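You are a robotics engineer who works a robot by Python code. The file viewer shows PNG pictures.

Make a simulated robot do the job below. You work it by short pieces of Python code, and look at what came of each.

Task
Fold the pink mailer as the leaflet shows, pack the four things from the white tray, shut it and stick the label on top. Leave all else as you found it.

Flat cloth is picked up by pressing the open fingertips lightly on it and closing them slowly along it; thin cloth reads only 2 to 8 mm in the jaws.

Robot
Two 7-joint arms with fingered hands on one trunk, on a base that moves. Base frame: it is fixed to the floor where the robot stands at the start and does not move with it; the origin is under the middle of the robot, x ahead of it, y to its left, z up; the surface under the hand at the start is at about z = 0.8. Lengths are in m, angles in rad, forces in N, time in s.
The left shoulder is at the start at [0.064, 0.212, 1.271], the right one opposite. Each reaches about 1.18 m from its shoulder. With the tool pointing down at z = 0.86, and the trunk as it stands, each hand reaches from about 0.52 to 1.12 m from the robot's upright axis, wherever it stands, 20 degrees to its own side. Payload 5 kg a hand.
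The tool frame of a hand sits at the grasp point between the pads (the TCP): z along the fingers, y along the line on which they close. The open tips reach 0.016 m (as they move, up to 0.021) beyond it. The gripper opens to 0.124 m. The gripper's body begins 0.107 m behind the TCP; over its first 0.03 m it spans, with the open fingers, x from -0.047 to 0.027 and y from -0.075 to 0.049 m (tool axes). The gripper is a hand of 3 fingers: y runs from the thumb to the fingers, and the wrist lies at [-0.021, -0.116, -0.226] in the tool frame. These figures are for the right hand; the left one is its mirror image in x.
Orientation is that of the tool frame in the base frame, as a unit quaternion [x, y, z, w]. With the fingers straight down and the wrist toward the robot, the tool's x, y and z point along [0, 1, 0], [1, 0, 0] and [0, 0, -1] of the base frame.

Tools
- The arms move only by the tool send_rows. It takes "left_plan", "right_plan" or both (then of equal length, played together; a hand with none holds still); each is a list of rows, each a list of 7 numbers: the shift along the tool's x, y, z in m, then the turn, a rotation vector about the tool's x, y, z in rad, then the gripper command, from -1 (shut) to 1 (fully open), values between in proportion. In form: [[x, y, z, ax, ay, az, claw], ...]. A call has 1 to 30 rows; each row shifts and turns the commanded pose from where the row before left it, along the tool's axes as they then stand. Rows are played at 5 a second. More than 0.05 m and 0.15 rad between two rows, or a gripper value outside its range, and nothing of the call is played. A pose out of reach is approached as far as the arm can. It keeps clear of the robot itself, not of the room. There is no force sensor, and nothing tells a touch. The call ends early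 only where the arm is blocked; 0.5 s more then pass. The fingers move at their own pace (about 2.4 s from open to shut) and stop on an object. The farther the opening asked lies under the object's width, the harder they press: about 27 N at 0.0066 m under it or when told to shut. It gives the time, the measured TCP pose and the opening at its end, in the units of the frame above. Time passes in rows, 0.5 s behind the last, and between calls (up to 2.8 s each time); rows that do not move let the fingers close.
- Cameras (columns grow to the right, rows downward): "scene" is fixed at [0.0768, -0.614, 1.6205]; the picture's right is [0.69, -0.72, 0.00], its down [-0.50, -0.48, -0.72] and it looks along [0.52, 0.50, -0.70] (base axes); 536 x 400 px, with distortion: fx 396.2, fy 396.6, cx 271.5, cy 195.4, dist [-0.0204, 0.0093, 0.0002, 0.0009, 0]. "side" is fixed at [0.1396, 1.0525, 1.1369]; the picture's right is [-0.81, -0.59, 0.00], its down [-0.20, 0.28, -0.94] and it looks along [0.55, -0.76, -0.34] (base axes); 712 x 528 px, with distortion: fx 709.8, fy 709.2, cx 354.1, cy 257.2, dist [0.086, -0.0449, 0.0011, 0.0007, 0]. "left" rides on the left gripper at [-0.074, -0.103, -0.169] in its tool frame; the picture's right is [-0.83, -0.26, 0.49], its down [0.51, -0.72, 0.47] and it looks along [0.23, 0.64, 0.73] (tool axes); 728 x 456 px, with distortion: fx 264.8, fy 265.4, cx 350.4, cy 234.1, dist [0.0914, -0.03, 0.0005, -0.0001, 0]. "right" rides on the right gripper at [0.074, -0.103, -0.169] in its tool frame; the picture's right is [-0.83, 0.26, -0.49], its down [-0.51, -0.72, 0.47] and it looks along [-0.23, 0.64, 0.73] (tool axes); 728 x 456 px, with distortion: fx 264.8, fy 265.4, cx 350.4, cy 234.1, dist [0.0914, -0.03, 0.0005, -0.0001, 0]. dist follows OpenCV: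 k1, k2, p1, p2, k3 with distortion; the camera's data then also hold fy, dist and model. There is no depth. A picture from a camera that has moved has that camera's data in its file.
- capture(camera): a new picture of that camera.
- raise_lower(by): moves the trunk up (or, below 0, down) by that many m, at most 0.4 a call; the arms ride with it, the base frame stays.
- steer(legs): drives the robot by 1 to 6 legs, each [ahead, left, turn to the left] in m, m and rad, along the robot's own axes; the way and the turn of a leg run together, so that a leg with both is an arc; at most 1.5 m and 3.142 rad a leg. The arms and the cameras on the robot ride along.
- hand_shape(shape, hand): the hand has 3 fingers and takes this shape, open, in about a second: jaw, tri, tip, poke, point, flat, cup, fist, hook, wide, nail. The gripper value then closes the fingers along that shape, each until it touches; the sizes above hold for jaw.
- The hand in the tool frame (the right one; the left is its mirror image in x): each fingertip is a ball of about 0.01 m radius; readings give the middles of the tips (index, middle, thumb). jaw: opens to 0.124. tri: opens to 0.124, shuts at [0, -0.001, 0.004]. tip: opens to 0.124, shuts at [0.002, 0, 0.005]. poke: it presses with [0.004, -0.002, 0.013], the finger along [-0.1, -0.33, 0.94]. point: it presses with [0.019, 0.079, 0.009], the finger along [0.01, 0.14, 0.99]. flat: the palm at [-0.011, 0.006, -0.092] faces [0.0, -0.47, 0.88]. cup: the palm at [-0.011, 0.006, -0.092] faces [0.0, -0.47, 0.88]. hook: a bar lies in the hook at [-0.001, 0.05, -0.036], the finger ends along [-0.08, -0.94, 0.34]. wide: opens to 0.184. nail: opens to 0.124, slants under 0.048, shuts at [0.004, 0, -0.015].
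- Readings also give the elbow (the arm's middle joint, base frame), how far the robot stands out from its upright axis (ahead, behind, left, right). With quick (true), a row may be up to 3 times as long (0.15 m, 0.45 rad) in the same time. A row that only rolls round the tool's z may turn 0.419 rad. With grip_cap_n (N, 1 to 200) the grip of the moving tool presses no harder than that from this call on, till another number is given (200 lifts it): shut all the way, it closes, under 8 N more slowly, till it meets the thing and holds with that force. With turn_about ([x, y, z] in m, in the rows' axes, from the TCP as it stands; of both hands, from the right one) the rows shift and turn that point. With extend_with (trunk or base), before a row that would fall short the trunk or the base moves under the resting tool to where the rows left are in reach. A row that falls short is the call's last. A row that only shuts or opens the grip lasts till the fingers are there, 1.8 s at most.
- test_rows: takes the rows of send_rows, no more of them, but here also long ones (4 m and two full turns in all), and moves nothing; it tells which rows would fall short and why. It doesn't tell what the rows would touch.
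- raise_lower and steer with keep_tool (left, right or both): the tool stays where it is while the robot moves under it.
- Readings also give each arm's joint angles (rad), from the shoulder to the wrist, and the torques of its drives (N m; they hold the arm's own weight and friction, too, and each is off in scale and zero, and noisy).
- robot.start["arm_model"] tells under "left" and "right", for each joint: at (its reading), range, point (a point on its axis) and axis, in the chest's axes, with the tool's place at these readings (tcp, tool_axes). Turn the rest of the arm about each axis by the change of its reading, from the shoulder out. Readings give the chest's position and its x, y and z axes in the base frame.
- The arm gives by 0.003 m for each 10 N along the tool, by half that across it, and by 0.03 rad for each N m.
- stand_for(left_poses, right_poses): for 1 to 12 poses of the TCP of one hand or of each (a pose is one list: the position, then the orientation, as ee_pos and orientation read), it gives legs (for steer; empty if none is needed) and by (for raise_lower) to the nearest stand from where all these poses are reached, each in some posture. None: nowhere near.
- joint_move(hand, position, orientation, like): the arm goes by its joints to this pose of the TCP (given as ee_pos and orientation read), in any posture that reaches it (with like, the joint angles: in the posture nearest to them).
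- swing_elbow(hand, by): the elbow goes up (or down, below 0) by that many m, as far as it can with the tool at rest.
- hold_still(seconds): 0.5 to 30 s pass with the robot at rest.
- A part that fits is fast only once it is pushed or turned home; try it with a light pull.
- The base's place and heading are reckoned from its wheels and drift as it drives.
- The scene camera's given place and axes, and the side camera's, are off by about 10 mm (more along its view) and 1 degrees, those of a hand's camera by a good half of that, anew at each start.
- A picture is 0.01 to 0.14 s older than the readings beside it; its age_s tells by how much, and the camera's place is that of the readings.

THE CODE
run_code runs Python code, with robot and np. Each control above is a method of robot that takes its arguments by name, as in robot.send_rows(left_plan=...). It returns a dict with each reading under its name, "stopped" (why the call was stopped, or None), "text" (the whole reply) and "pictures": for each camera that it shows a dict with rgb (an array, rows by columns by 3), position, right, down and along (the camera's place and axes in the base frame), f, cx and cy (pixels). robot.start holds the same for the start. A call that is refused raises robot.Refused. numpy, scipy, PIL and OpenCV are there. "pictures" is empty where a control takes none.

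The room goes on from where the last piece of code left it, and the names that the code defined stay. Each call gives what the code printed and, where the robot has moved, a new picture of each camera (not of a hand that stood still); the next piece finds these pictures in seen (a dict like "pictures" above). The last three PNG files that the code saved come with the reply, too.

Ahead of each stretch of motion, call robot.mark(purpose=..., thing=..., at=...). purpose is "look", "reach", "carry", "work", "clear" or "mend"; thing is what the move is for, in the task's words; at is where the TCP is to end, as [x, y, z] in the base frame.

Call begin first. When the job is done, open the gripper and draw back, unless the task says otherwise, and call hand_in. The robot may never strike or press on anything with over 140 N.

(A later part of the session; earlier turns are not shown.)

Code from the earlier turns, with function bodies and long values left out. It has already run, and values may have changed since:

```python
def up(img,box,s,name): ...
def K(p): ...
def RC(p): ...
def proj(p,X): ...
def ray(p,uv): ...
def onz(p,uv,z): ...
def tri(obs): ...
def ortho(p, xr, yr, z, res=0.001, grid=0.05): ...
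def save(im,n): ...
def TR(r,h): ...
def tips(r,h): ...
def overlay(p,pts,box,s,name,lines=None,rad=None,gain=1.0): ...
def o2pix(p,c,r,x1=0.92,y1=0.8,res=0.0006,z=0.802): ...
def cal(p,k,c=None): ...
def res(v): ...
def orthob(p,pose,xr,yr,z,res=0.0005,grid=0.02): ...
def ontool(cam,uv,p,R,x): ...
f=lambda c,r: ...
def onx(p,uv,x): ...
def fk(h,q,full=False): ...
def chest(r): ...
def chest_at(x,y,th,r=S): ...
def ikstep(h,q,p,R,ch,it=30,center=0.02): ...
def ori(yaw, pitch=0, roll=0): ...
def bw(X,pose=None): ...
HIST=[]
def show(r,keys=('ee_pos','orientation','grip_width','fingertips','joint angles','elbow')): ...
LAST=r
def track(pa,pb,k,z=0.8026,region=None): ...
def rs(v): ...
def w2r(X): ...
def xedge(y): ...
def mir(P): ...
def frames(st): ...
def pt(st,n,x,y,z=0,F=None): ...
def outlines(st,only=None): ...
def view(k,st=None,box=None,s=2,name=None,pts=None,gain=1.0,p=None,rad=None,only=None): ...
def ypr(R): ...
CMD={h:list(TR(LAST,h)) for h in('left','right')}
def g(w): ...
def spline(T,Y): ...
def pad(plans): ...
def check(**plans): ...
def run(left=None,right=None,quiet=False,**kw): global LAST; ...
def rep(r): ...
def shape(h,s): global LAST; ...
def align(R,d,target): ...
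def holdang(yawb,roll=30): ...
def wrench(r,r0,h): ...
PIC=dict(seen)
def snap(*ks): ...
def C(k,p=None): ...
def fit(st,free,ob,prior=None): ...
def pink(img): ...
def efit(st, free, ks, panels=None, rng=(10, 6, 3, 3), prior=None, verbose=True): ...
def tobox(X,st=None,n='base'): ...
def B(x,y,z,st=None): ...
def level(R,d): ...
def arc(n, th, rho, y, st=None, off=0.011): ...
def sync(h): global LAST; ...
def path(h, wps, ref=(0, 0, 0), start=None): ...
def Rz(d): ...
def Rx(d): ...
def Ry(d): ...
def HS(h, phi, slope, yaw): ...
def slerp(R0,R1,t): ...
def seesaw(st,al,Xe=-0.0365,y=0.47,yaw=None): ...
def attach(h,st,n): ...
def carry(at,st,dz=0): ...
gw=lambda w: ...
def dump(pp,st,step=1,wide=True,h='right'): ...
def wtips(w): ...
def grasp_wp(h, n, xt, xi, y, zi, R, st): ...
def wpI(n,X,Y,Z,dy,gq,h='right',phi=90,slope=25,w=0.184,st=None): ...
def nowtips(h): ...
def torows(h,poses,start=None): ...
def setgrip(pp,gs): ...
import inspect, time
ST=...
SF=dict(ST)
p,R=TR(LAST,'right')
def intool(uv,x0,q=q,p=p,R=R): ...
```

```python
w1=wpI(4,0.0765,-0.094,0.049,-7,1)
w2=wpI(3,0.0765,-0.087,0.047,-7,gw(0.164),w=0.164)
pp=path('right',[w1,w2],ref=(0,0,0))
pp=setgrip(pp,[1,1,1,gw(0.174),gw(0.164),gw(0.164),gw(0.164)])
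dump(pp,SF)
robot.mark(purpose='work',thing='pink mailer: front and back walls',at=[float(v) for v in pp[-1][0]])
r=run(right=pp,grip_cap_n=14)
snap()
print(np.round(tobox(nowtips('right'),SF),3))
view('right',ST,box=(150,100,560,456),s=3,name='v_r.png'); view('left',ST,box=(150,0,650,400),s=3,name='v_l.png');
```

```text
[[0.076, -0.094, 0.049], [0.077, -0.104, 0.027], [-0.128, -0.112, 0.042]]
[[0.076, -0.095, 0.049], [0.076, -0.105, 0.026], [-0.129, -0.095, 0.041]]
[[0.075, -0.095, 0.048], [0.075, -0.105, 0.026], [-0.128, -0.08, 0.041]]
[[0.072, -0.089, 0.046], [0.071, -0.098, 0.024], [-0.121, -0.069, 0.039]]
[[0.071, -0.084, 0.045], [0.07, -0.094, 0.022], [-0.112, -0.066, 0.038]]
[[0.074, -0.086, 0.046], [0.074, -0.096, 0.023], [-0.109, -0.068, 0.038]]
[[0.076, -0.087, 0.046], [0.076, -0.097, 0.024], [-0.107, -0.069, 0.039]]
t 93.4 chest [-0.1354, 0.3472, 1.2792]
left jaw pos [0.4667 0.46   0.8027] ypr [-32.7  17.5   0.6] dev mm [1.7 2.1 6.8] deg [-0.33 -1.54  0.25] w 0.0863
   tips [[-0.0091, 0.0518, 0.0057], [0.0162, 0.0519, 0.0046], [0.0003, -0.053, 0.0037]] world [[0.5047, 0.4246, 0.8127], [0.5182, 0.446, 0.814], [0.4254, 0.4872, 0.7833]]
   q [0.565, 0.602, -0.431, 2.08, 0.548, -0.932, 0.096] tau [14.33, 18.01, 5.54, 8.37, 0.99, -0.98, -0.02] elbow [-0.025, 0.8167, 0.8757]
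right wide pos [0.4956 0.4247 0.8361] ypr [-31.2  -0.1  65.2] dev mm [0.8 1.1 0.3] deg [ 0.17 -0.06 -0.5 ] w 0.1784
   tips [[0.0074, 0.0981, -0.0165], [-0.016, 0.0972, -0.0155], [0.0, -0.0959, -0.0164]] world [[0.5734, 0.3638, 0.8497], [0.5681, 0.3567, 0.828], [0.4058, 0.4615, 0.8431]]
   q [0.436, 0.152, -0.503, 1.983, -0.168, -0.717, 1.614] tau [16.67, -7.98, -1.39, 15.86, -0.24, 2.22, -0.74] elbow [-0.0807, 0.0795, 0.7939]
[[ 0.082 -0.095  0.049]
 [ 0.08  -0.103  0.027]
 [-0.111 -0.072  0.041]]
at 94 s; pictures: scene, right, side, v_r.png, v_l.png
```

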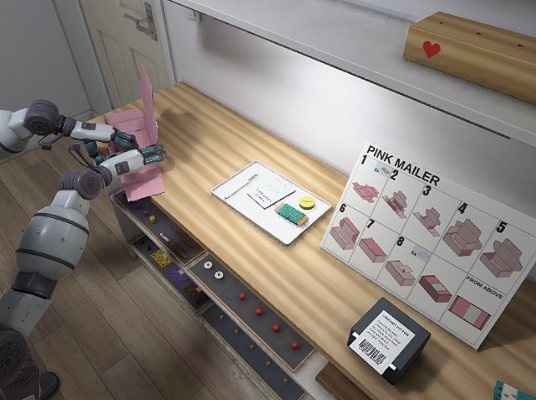

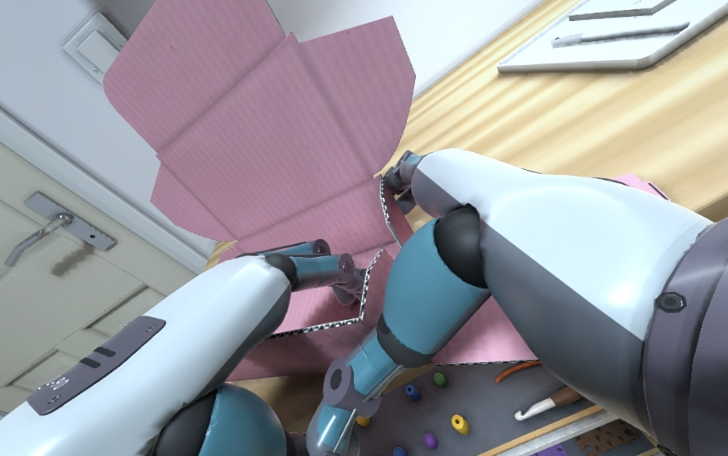

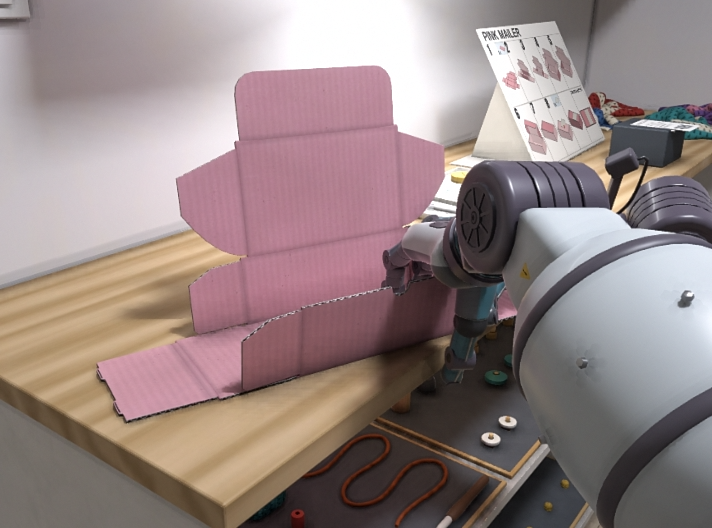

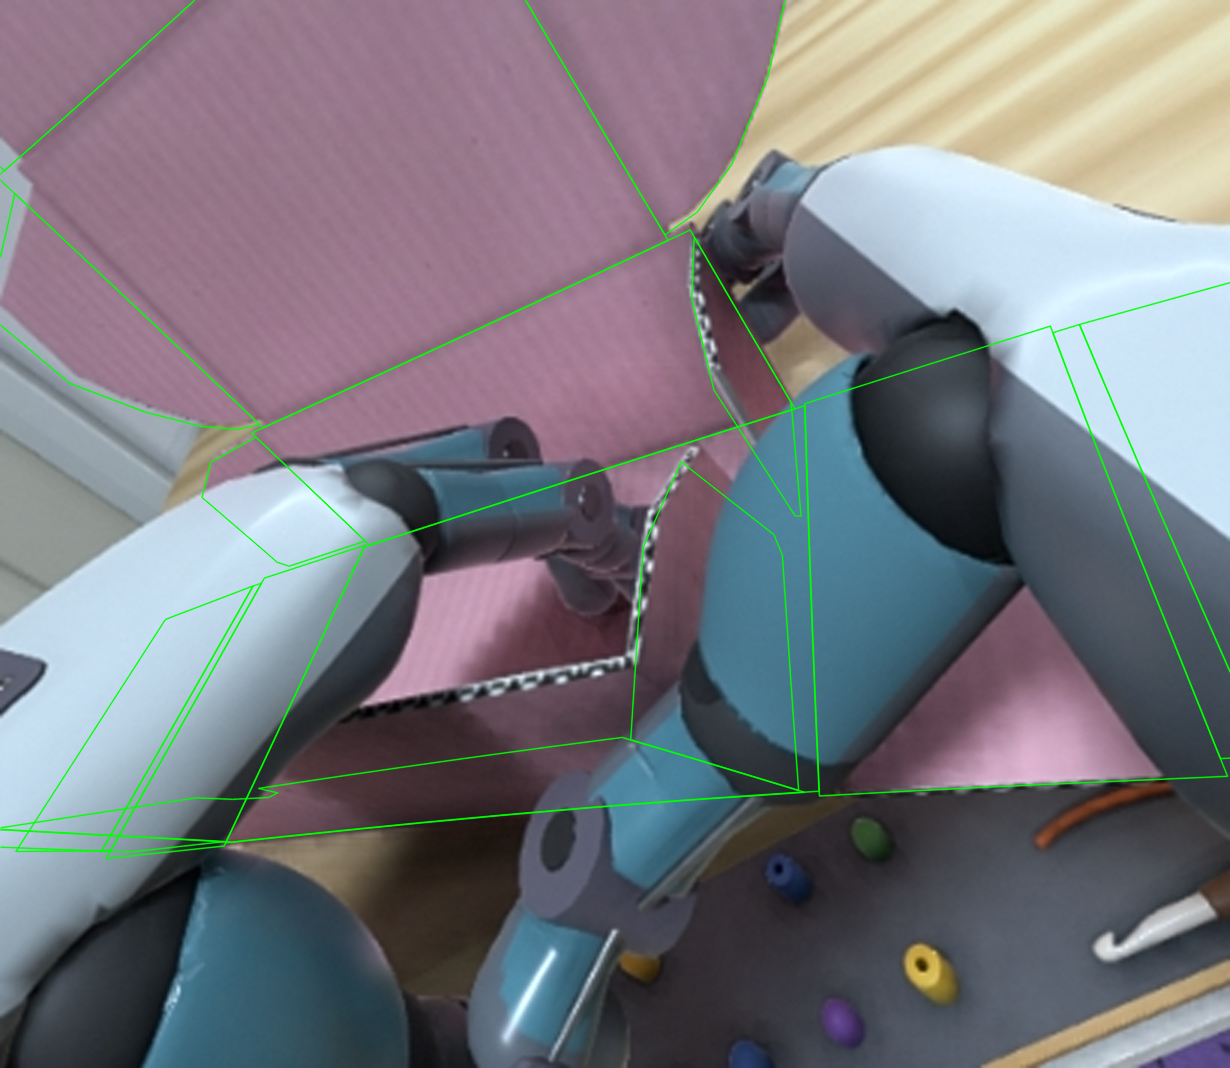

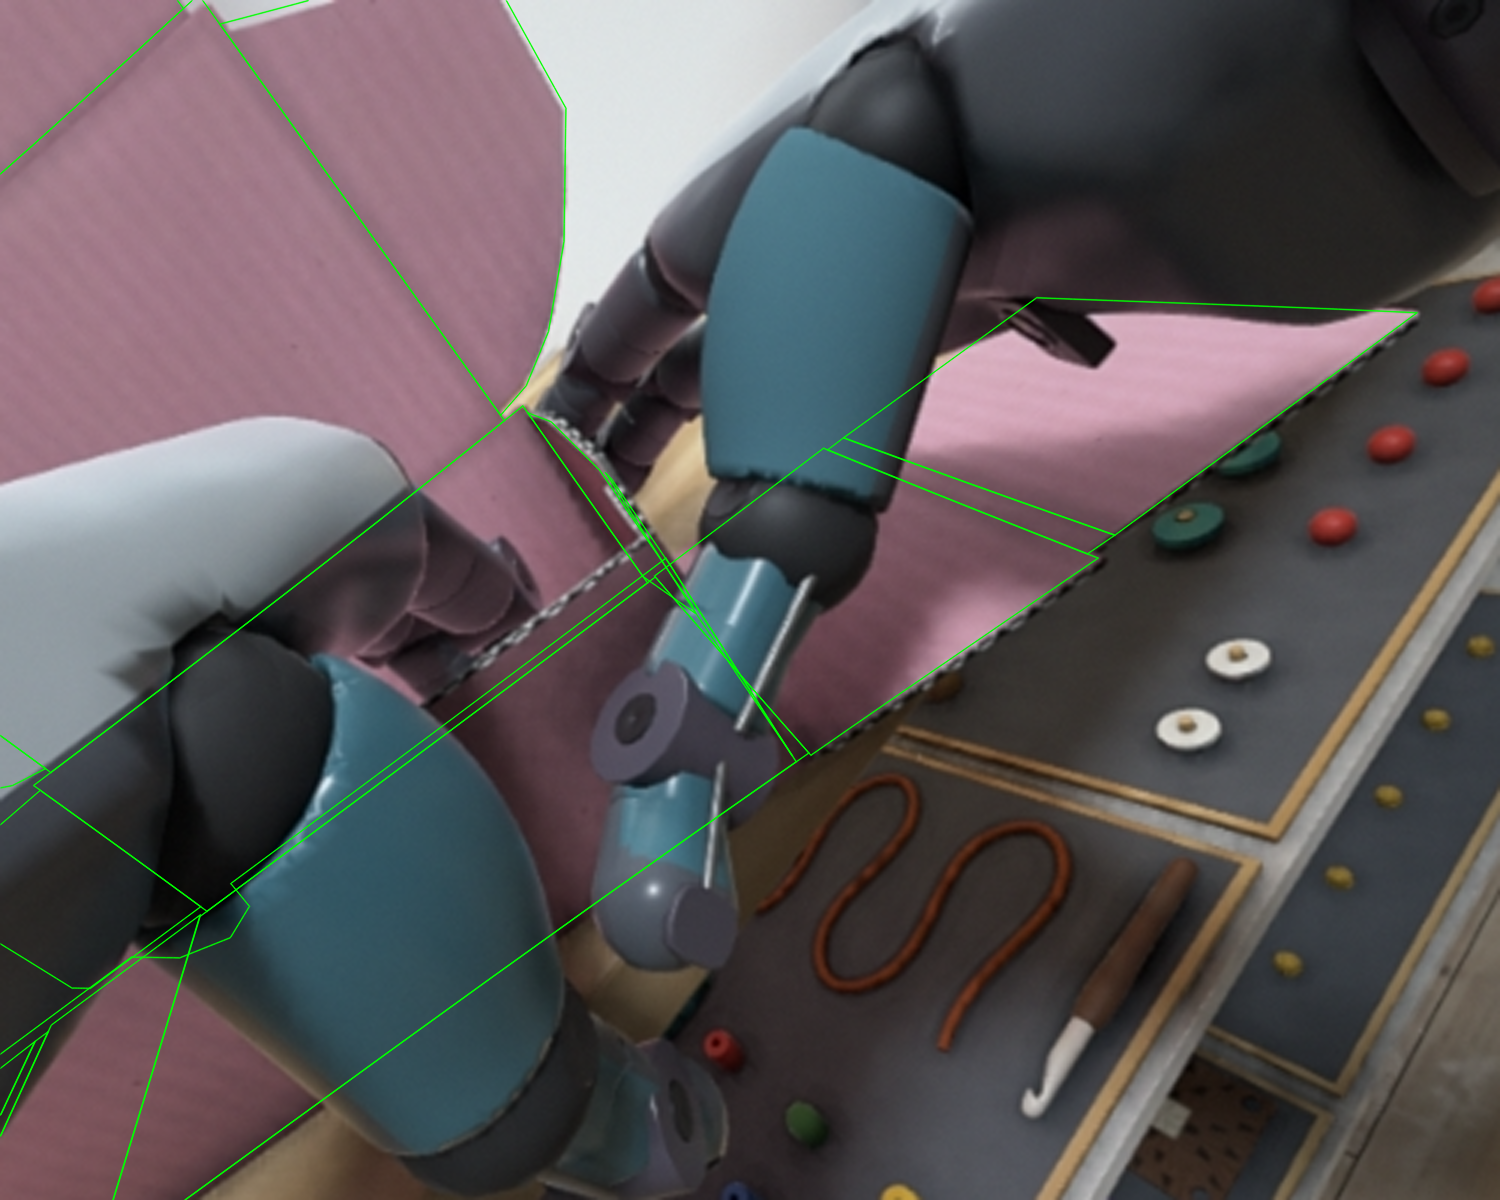

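```python
p0,R0_=CMD['right']; ex=B(1,0,0)-B(0,0,0)
pp=[(p0+0.002*ex,R0_,-1.0)]+[(p0+0.002*ex,R0_,-1.0)]*5
robot.mark(purpose='work',thing='pink mailer: front and back walls',at=[float(v) for v in pp[-1][0]])
r=run(right=pp,grip_cap_n=14)
snap()
print(np.round(tobox(nowtips('right'),SF),3))
view('right',ST,box=(150,100,560,456),s=3,name='v_r.png'); view('left',ST,box=(150,0,650,400),s=3,name='v_l.png');
```

```text
t 95.1 chest [-0.1355, 0.3472, 1.2793]
left jaw pos [0.4668 0.4601 0.8025] ypr [-32.7  17.3   0.5] dev mm [1.8 2.2 6.6] deg [-0.28 -1.38  0.25] w 0.0863
   tips [[-0.0091, 0.0518, 0.0057], [0.0162, 0.0519, 0.0046], [0.0003, -0.053, 0.0037]] world [[0.5048, 0.4247, 0.8124], [0.5183, 0.4461, 0.8137], [0.4254, 0.4873, 0.7832]]
   q [0.565, 0.602, -0.431, 2.08, 0.55, -0.934, 0.096] tau [14.1, 17.53, 5.4, 8.4, 0.68, -0.66, -0.03] elbow [-0.0242, 0.8171, 0.8768]
right wide pos [0.4971 0.4228 0.8359] ypr [-31.2  -0.1  65.2] dev mm [ 0.5 -0.   0.1] deg [ 0.17 -0.06 -0.5 ] w 0.1742
   tips [[0.0082, 0.0966, -0.0164], [-0.0159, 0.0949, -0.0133], [0.0006, -0.0935, -0.0123]] world [[0.5739, 0.3631, 0.8502], [0.5686, 0.3577, 0.827], [0.4114, 0.4618, 0.8417]]
   q [0.452, 0.173, -0.52, 1.979, -0.176, -0.721, 1.651] tau [17.12, -7.65, -1.71, 16.6, -0.16, 2.45, -0.87] elbow [-0.0726, 0.0711, 0.7954]
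[[ 0.084 -0.093  0.049]
 [ 0.08  -0.1    0.026]
 [-0.106 -0.071  0.04 ]]
at 95 s; pictures: scene, right, side, v_r.png, v_l.png
```

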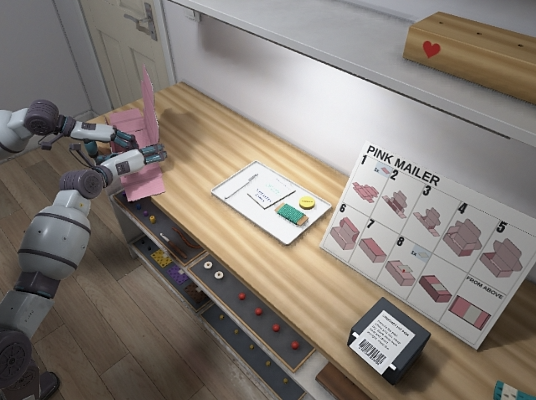

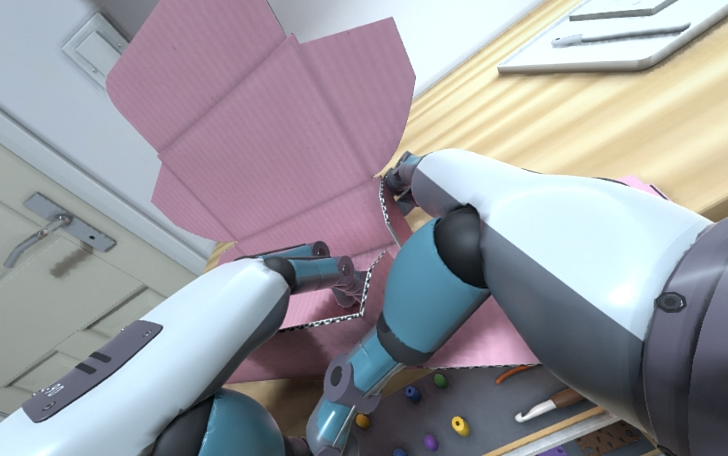

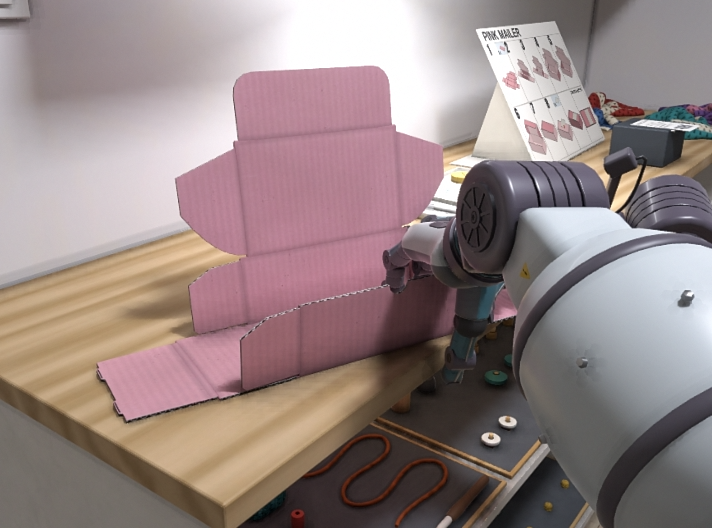

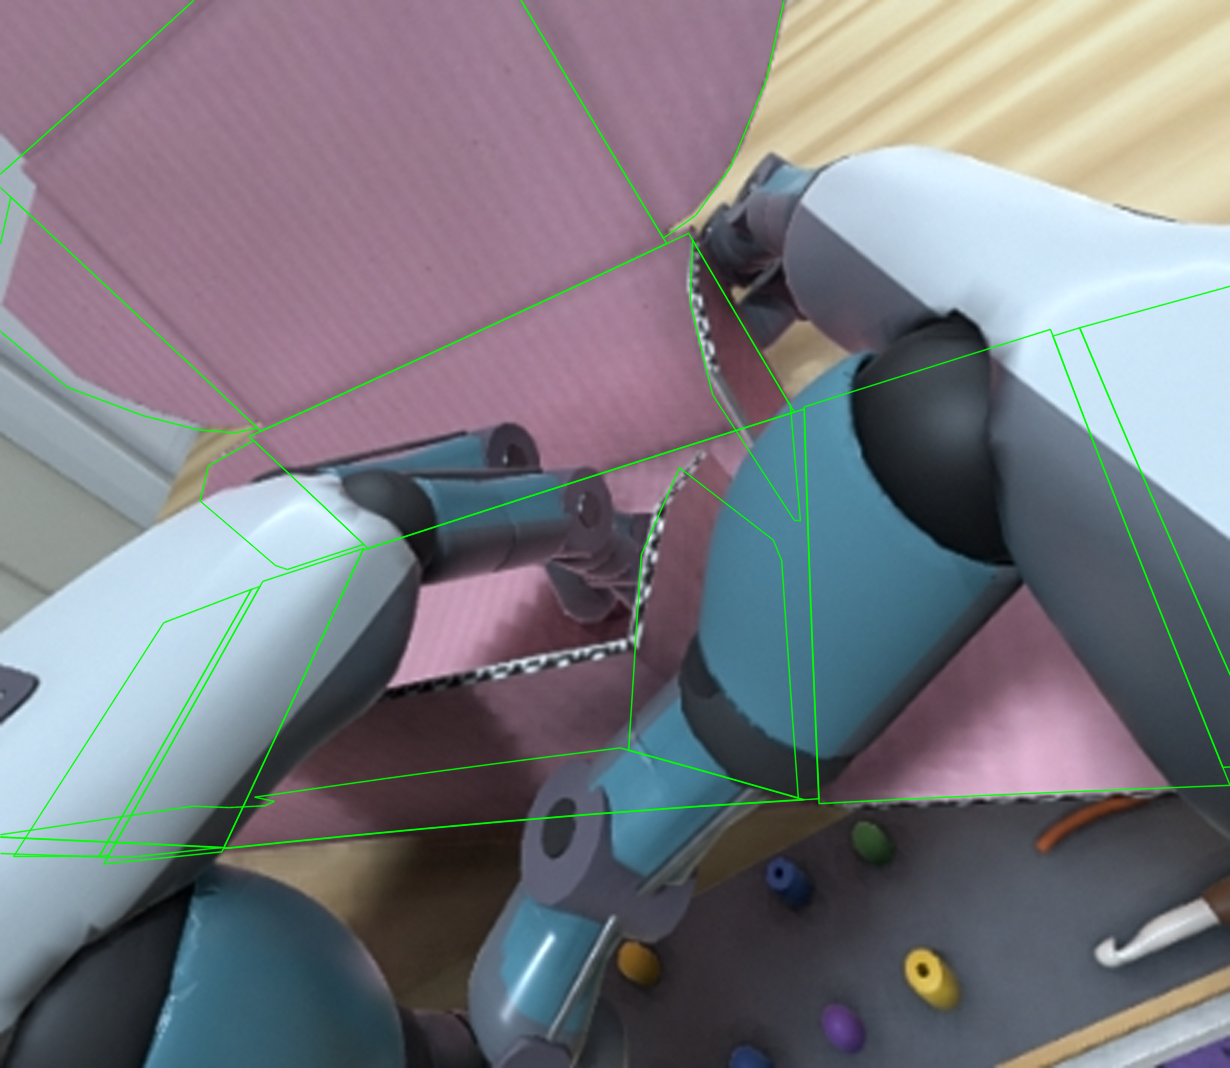

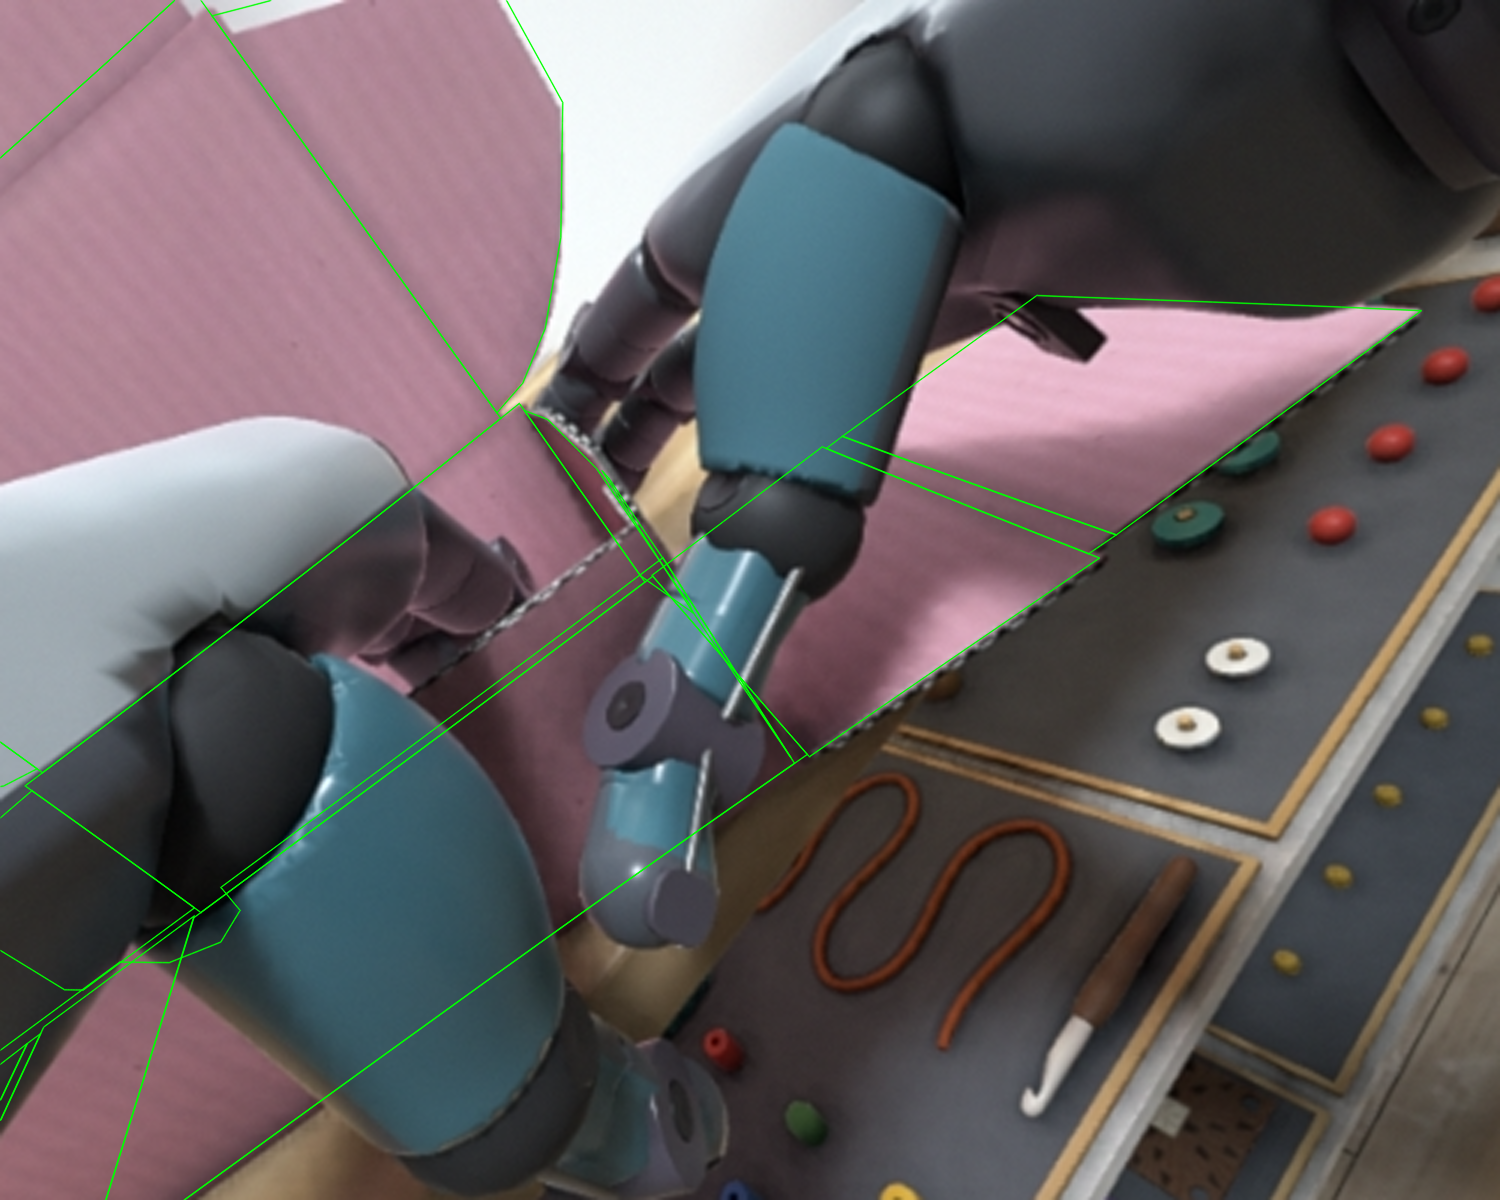

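```python
print(np.round(tobox(nowtips('right'),SF),3))
print(LAST['text'])
for r in HIST[-14:]:
    print(r['time'],r['right_shape'],r['right_grip_width'],r['right_fingertips'])
```

```text
[[ 0.084 -0.093  0.049]
 [ 0.08  -0.1    0.026]
 [-0.106 -0.071  0.04 ]]
time: 95.1
left_ee_pos: [0.4668, 0.4601, 0.8025]
left_orientation: [0.868, 0.473, 0.076, 0.13]
left_grip_width: 0.0863
left_shape: jaw
left_fingertips: [[-0.0091, 0.0518, 0.0057], [0.0162, 0.0519, 0.0046], [0.0003, -0.053, 0.0037]]
left_joint angles: [0.565, 0.602, -0.431, 2.08, 0.55, -0.934, 0.096]
left_joint torques: [14.1, 17.53, 5.4, 8.4, 0.68, -0.66, -0.03]
left_elbow: [-0.0242, 0.8171, 0.8768]
right_ee_pos: [0.4971, 0.4228, 0.8359]
right_orientation: [0.734, 0.414, 0.469, -0.265]
right_grip_width: 0.1742
right_shape: wide
right_fingertips: [[0.0082, 0.0966, -0.0164], [-0.0159, 0.0949, -0.0133], [0.0006, -0.0935, -0.0123]]
right_joint angles: [0.452, 0.173, -0.52, 1.979, -0.176, -0.721, 1.651]
right_joint torques: [17.12, -7.65, -1.71, 16.6, -0.16, 2.45, -0.87]
right_elbow: [-0.0726, 0.0711, 0.7954]
right joints allow a turn about the tool's z of: [2.269, -5.411]
trunk travel left (down, up): [-0.463, 0.101]
robot x, y, heading: [-0.1799, 0.3464, -0.005]
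stands out: [0.77, 0.26, 0.563, 0.356]
chest position: [-0.1355, 0.3472, 1.2793]
chest axes: [[0.9111, -0.0032, -0.4122], [0.0036, 1.0, 0.0002], [0.4122, -0.0017, 0.9111]]
51.7 flat 0.0 [[0.0159, 0.1183, -0.03], [-0.0154, 0.1312, -0.0239], [0.0505, 0.0694, -0.0582]]
52.6 wide 0.1528 [[0.008, 0.1017, -0.0207], [-0.0166, 0.1054, -0.0179], [0.0119, -0.0935, -0.0115]]
56.7 wide 0.1166 [[0.0083, 0.0656, 0.0049], [-0.0159, 0.0692, 0.0056], [-0.001, -0.0704, 0.0031]]
60.4 wide 0.1158 [[0.0092, 0.0688, 0.0034], [-0.0159, 0.0692, 0.0056], [-0.001, -0.0704, 0.0031]]
65.5 wide 0.1157 [[0.0069, 0.0617, 0.0062], [-0.0155, 0.0685, 0.0047], [-0.001, -0.0704, 0.0031]]
68.4 wide 0.1156 [[0.0093, 0.0694, 0.0035], [-0.0147, 0.0702, 0.0056], [-0.0001, -0.0701, 0.0025]]
72.6 wide 0.1835 [[0.0082, 0.1016, -0.0194], [-0.0161, 0.1019, -0.0189], [0.0002, -0.1027, -0.0194]]
78.7 wide 0.1025 [[0.0095, 0.0576, 0.0051], [-0.0147, 0.0667, 0.0039], [0.0015, -0.0666, 0.0033]]
82.9 wide 0.1266 [[0.0084, 0.073, 0.0027], [-0.014, 0.0765, 0.0038], [-0.0001, -0.0716, 0.0019]]
87.1 wide 0.1763 [[0.0084, 0.1005, -0.019], [-0.0155, 0.0906, -0.0076], [-0.0026, -0.1014, -0.0178]]
89.8 wide 0.1816 [[0.0076, 0.0968, -0.0172], [-0.0163, 0.0992, -0.0171], [-0.0012, -0.1005, -0.0176]]
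91.7 wide 0.1838 [[0.0089, 0.1009, -0.0203], [-0.0165, 0.1021, -0.0177], [-0.0004, -0.1034, -0.0194]]
93.4 wide 0.1784 [[0.0074, 0.0981, -0.0165], [-0.016, 0.0972, -0.0155], [0.0, -0.0959, -0.0164]]
95.1 wide 0.1742 [[0.0082, 0.0966, -0.0164], [-0.0159, 0.0949, -0.0133], [0.0006, -0.0935, -0.0123]]
at 95 s; pictures: scene, side
```

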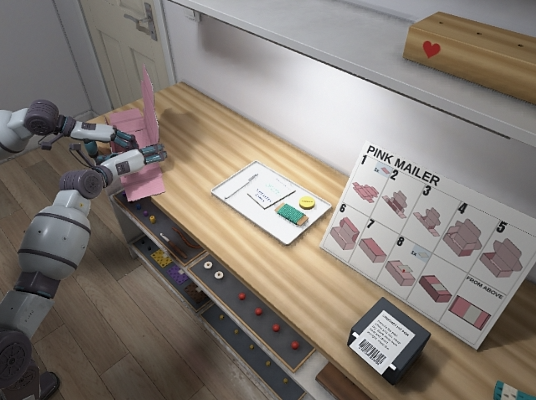

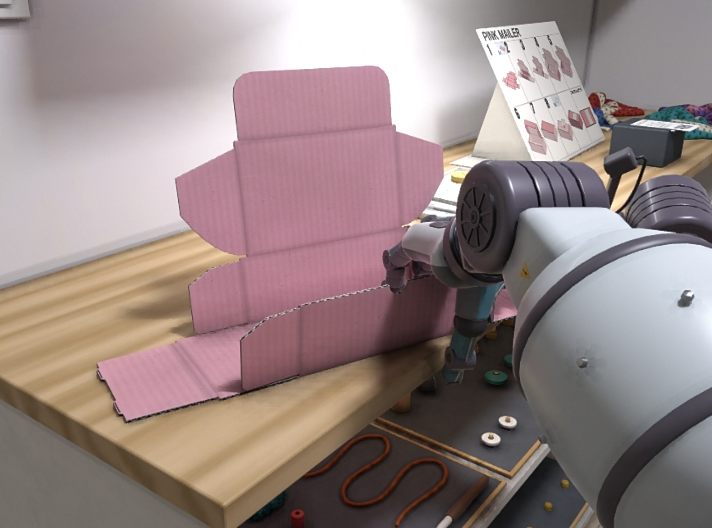

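```python
p0,R0_=CMD['right']
pp=[(p0,R0_,gw(0.146))]
r=run(right=pp,grip_cap_n=200)
snap()
print(np.round(tobox(nowtips('right'),SF),3))
view('right',ST,box=(150,100,560,456),s=3,name='v_r.png'); 
```

```text
t 95.4 chest [-0.1355, 0.3472, 1.2793]
left jaw pos [0.4668 0.4601 0.8025] ypr [-32.7  17.3   0.5] dev mm [1.8 2.2 6.6] deg [-0.28 -1.38  0.25] w 0.0863
   tips [[-0.0091, 0.0518, 0.0057], [0.0162, 0.0519, 0.0046], [0.0003, -0.053, 0.0037]] world [[0.5048, 0.4247, 0.8124], [0.5183, 0.4461, 0.8137], [0.4254, 0.4873, 0.7832]]
   q [0.565, 0.602, -0.431, 2.08, 0.55, -0.934, 0.096] tau [13.87, 17.69, 5.15, 8.34, 0.84, -0.69, 0.03] elbow [-0.0242, 0.8171, 0.8768]
right wide pos [0.4971 0.4228 0.8359] ypr [-31.2  -0.1  65.2] dev mm [ 0.5 -0.   0.1] deg [ 0.17 -0.06 -0.5 ] w 0.1741
   tips [[0.0082, 0.0966, -0.0164], [-0.0159, 0.0949, -0.0133], [-0.001, -0.0942, -0.013]] world [[0.5739, 0.3631, 0.8502], [0.5686, 0.3577, 0.827], [0.4101, 0.461, 0.8405]]
   q [0.452, 0.173, -0.52, 1.979, -0.176, -0.721, 1.651] tau [16.14, -7.34, -0.79, 16.75, -0.18, 2.57, -0.76] elbow [-0.0695, 0.0726, 0.7959]
[[ 0.084 -0.093  0.049]
 [ 0.08  -0.1    0.026]
 [-0.106 -0.071  0.039]]
at 95 s; pictures: scene, side, v_r.png
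```

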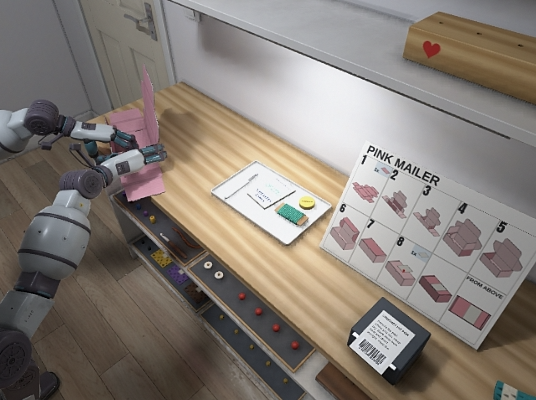

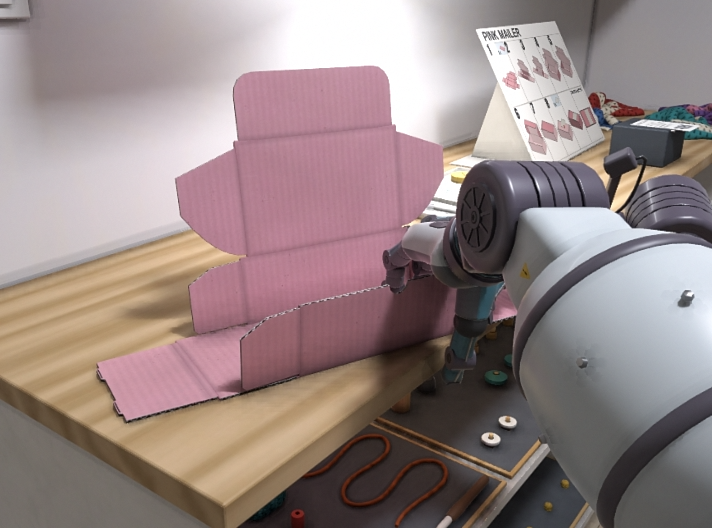

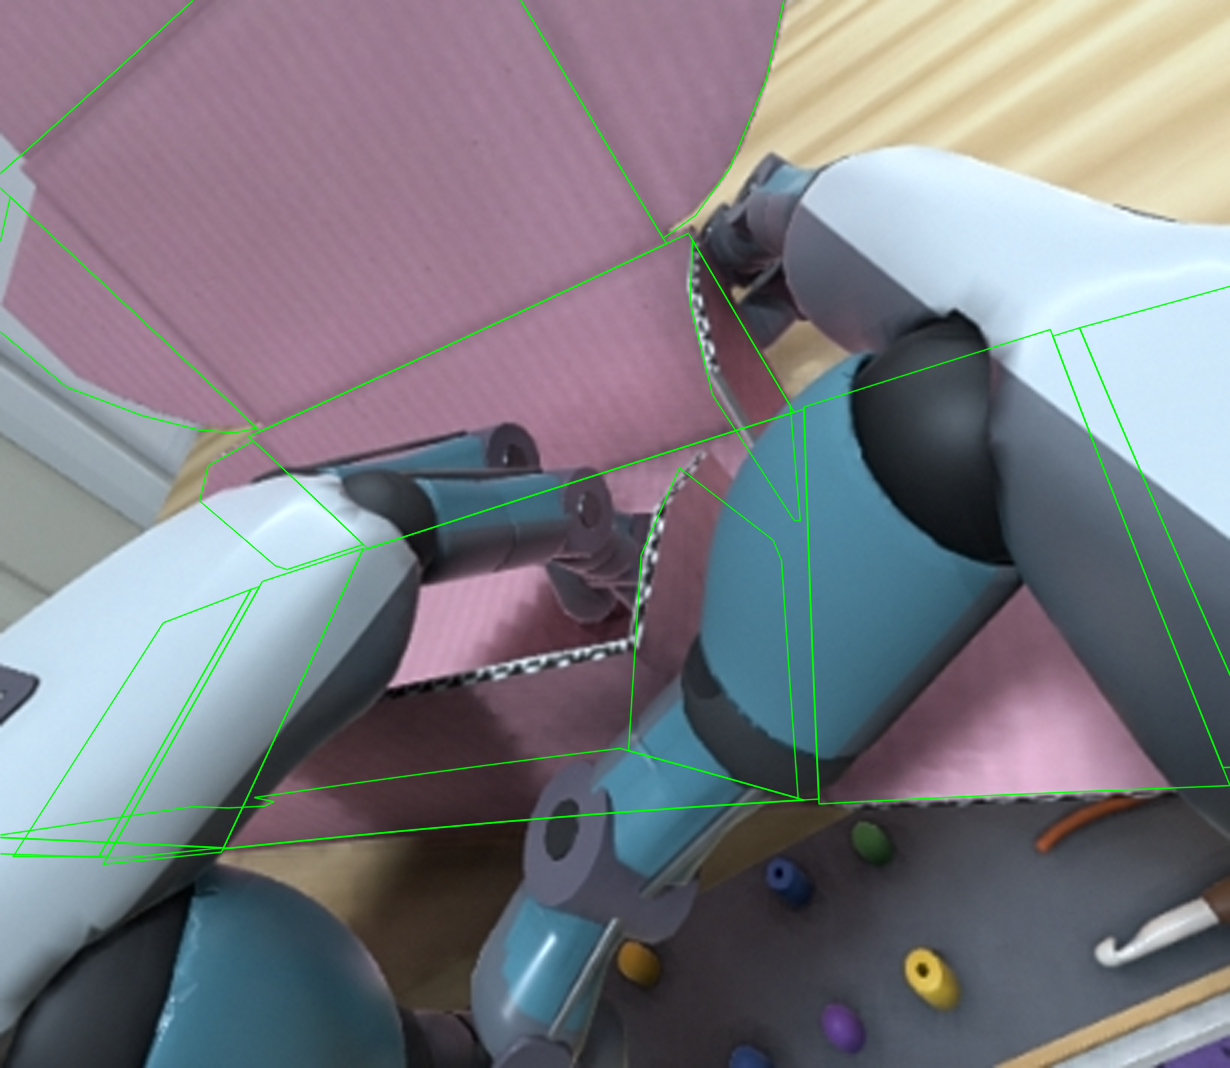

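```python
S1=efit(ST,['x','y','yaw','back','lid'],['side','right','scene'],rng=6) if False else ST
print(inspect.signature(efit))
up(PIC['side']['rgb'],(160,240,520,420),4,'v_s.png'); up(PIC['left']['rgb'],(260,100,480,290),6,'v_l.png'); up(PIC['right']['rgb'],(300,140,460,400),5,'v_r.png')
print(wrench(HIST[-1],HIST[-4],'left'),wrench(HIST[-2],HIST[-4],'left'),wrench(HIST[-3],HIST[-4],'left'))
```

```text
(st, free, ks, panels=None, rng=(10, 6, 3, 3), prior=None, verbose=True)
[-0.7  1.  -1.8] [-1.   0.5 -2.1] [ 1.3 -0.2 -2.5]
at 95 s; pictures: v_s.png, v_l.png, v_r.png
```

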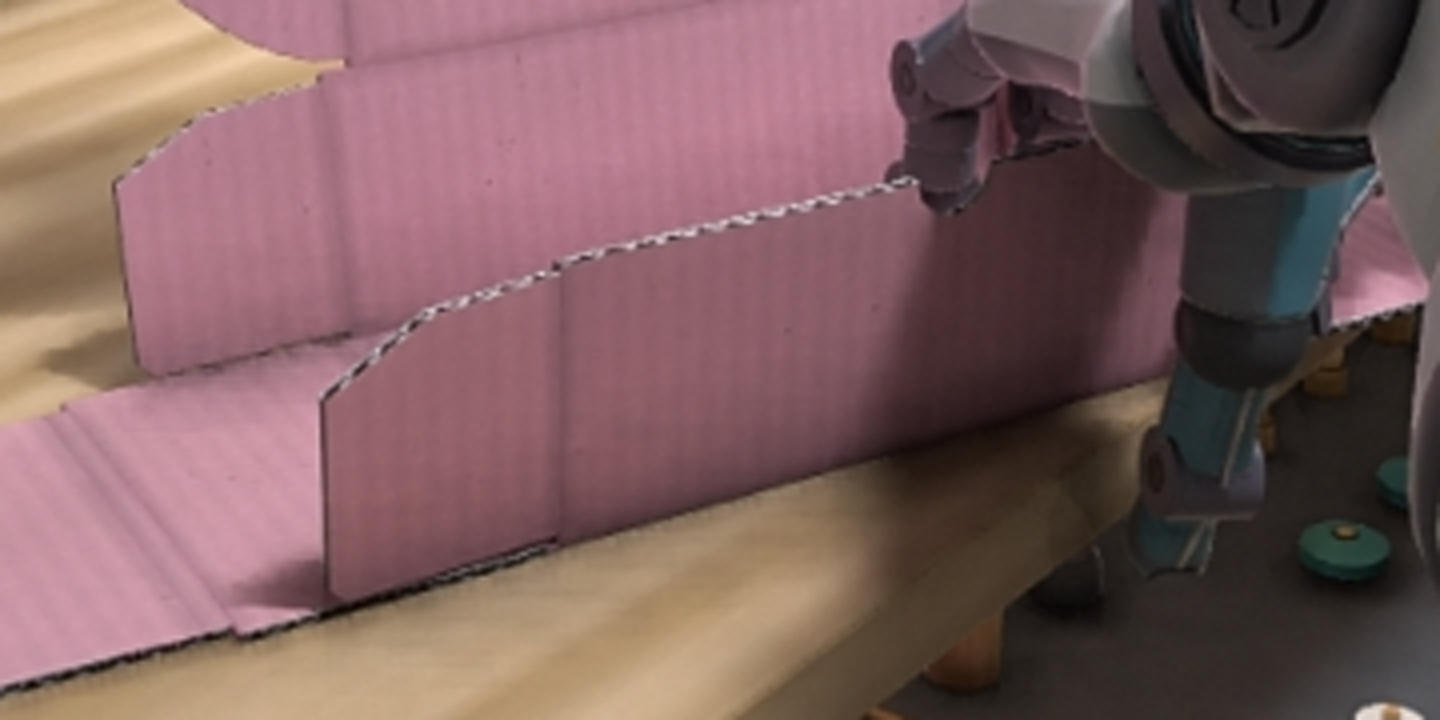

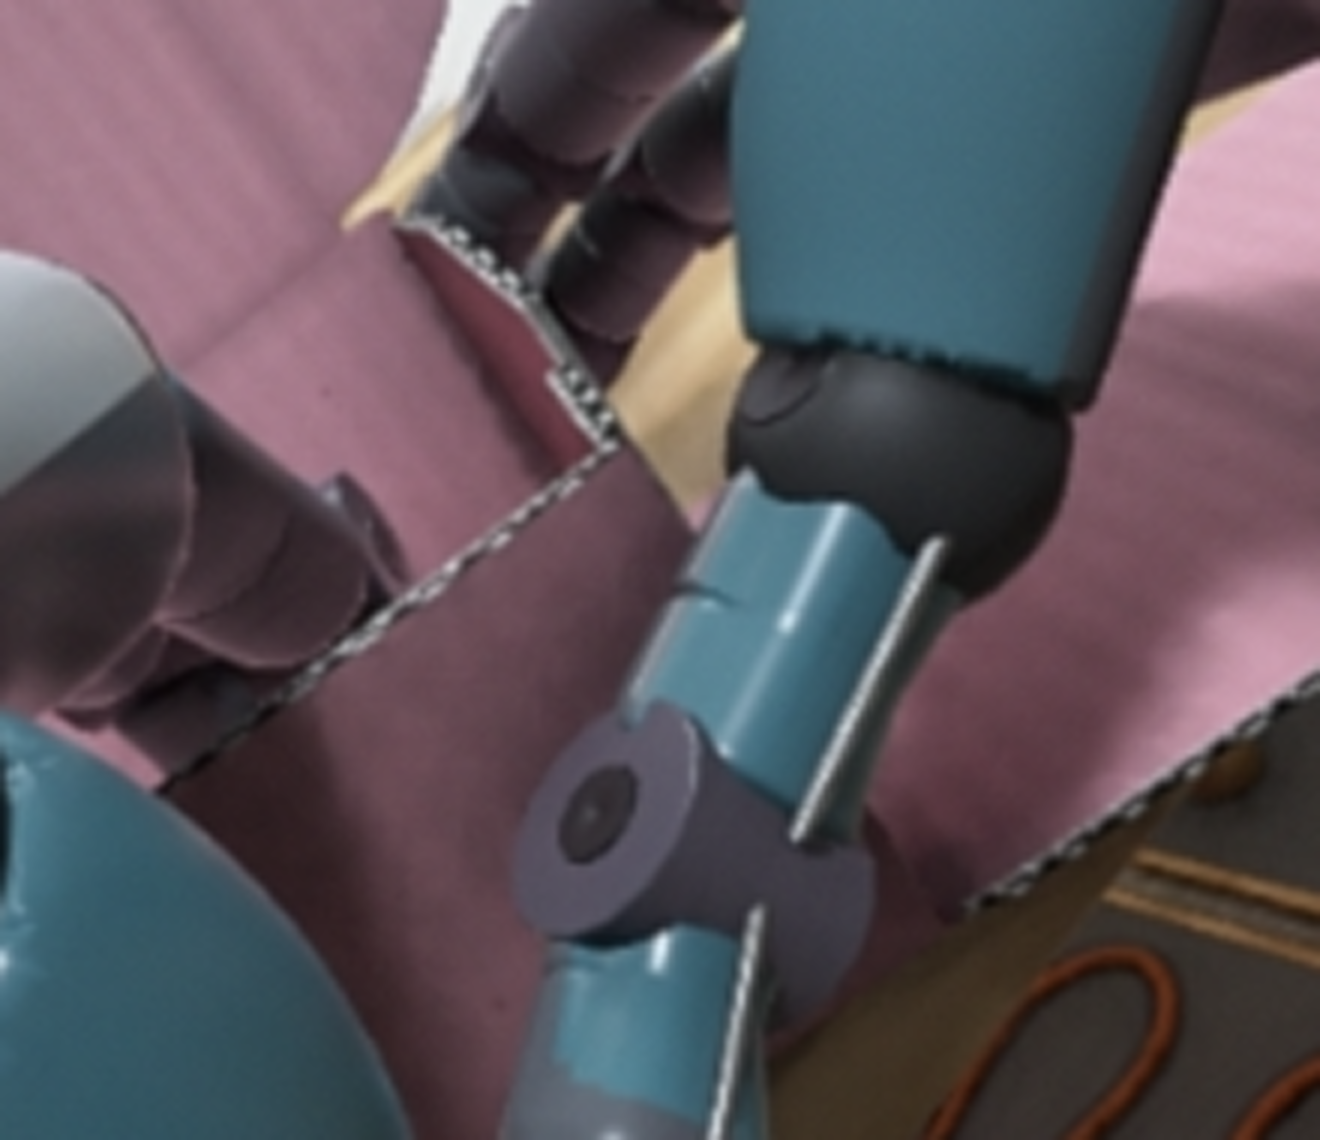

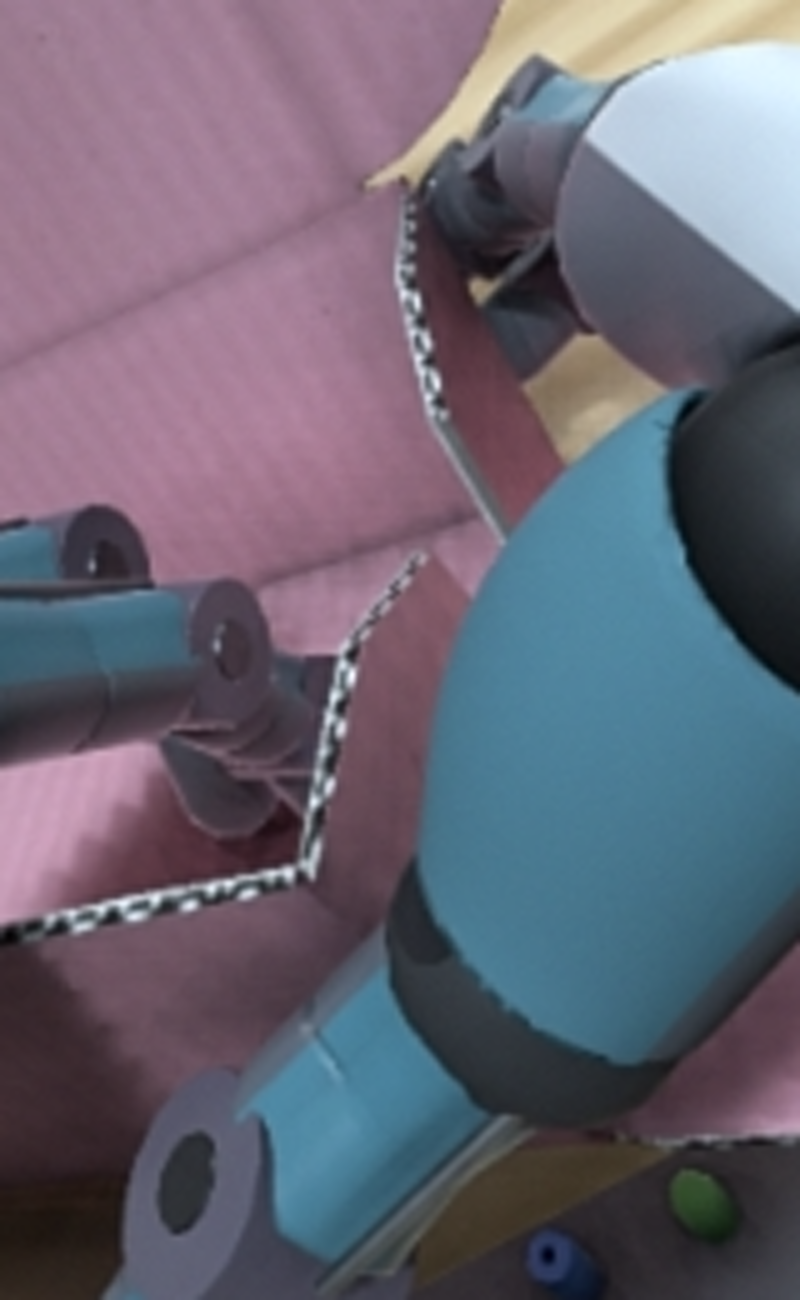

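```python
U=lambda x0,y0,s,u,v:(x0+(u+0.5)/s-0.5,y0+(v+0.5)/s-0.5)
ob=[('right','front',-0.135,-0.1045,U(300,140,5,308,872)),('left','front',-0.135,-0.1045,U(260,100,6,614,446)),('side','front',-0.135,0.1045,U(160,240,4,560,263)),
    ('right','efR',-0.1165,-0.162,U(300,140,5,422,555)),('side','efL',-0.1165,0.162,U(160,240,4,323,400)),
    ('right','back',0.135,-0.1045,U(300,140,5,402,180)),('left','back',0.135,-0.1045,U(260,100,6,392,213)),('side','back',0.135,0.1045,U(160,240,4,320,74)),
    ('right','ebR',0.1165,-0.162,U(300,140,5,438,420)),('side','ebL',0.1165,0.162,U(160,240,4,116,186))]
S1=fit(ST,['front','efR','back','ebR','efL','ebL'],ob)
S2=efit(S1,['x','y','yaw','back','lid'],['side','right','scene'],rng=(4,3,3))
```

```text
{'front': 86.6559, 'efR': 86.7565, 'back': 80.9643, 'ebR': 82.8749, 'efL': -2.6902, 'ebL': -2.7297} res [-3.4, 0.6, -3.2, -2.1, 0.9, -1.1, -0.1, -0.6, 0.8, -0.7, -0.3, -0.5, -2.6, -1.3, 2.2, -0.5, -0.0, -0.0, 0.7, -1.2]
{'x': 0.5357, 'y': 0.4844, 'yaw': -23.8027, 'back': 82.5844, 'lid': -2.9728} n 671 med 0.67 {'si:base': 29, 'si:front': 29, 'si:lid': 3, 'si:tuck': 47, 'si:ebL': 17, 'si:efL': 6, 'si:dustL': 23, 'si:sideL': 14, 'si:spineL': 2, 'si:innerL': 39, 'si:efR': 5, 'si:dustR': 28, 'si:sideR': 6, 'ri:base': 20, 'ri:front': 21, 'ri:back': 7, 'ri:lid': 4, 'ri:tuck': 28, 'ri:ebL': 9, 'ri:dustL': 28, 'ri:ebR': 7, 'ri:dustR': 28, 'ri:sideR': 8, 'ri:innerR': 3, 'sc:base': 1, 'sc:front': 16, 'sc:back': 6, 'sc:lid': 34, 'sc:tuck': 33, 'sc:ebL': 12, 'sc:efL': 7, 'sc:dustL': 35, 'sc:innerL': 28, 'sc:ebR': 1, 'sc:dustR': 33, 'sc:sideR': 21, 'sc:spineR': 2, 'sc:innerR': 31}
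at 95 s; pictures: none, as the robot has not moved
```

```python
ST=dict(S2); ST.update(back=82,lid=-2,efL=0,ebL=0); SF=dict(ST)
r=robot.hold_still(seconds=1.5); LAST=r; HIST.append(r); rep(r)
snap()
print(np.round(tobox(nowtips('right'),SF),3))
view('right',ST,box=(150,100,560,456),s=3,name='v_r.png'); 
```

```text
t 96.9 chest [-0.1355, 0.3472, 1.2793]
left jaw pos [0.4666 0.4602 0.8024] ypr [-32.7  17.3   0.5] dev mm [1.6 2.3 6.5] deg [-0.28 -1.38  0.25] w 0.0864
   tips [[-0.0091, 0.0518, 0.0057], [0.0162, 0.0519, 0.0046], [0.0003, -0.053, 0.0037]] world [[0.5046, 0.4248, 0.8123], [0.5181, 0.4462, 0.8136], [0.4252, 0.4874, 0.7831]]
   q [0.565, 0.602, -0.431, 2.08, 0.55, -0.934, 0.096] tau [14.47, 17.31, 5.61, 8.56, 0.8, -0.59, 0.07] elbow [-0.0256, 0.8199, 0.8774]
right wide pos [0.4972 0.4226 0.836 ] ypr [-31.    0.1  65.3] dev mm [ 0.6 -0.2  0.2] deg [ 0.25 -0.19 -0.48] w 0.1726
   tips [[0.0081, 0.0966, -0.0148], [-0.017, 0.0953, -0.0122], [-0.0001, -0.0935, -0.013]] world [[0.5747, 0.3641, 0.8496], [0.5694, 0.3578, 0.8257], [0.411, 0.4608, 0.8413]]
   q [0.45, 0.173, -0.52, 1.979, -0.18, -0.719, 1.651] tau [16.04, -8.43, -2.32, 16.52, -0.07, 2.66, -0.65] elbow [-0.0739, 0.0704, 0.7945]
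[[ 0.084 -0.093  0.048]
 [ 0.082 -0.101  0.025]
 [-0.104 -0.073  0.039]]
at 97 s; pictures: scene, side, v_r.png
```

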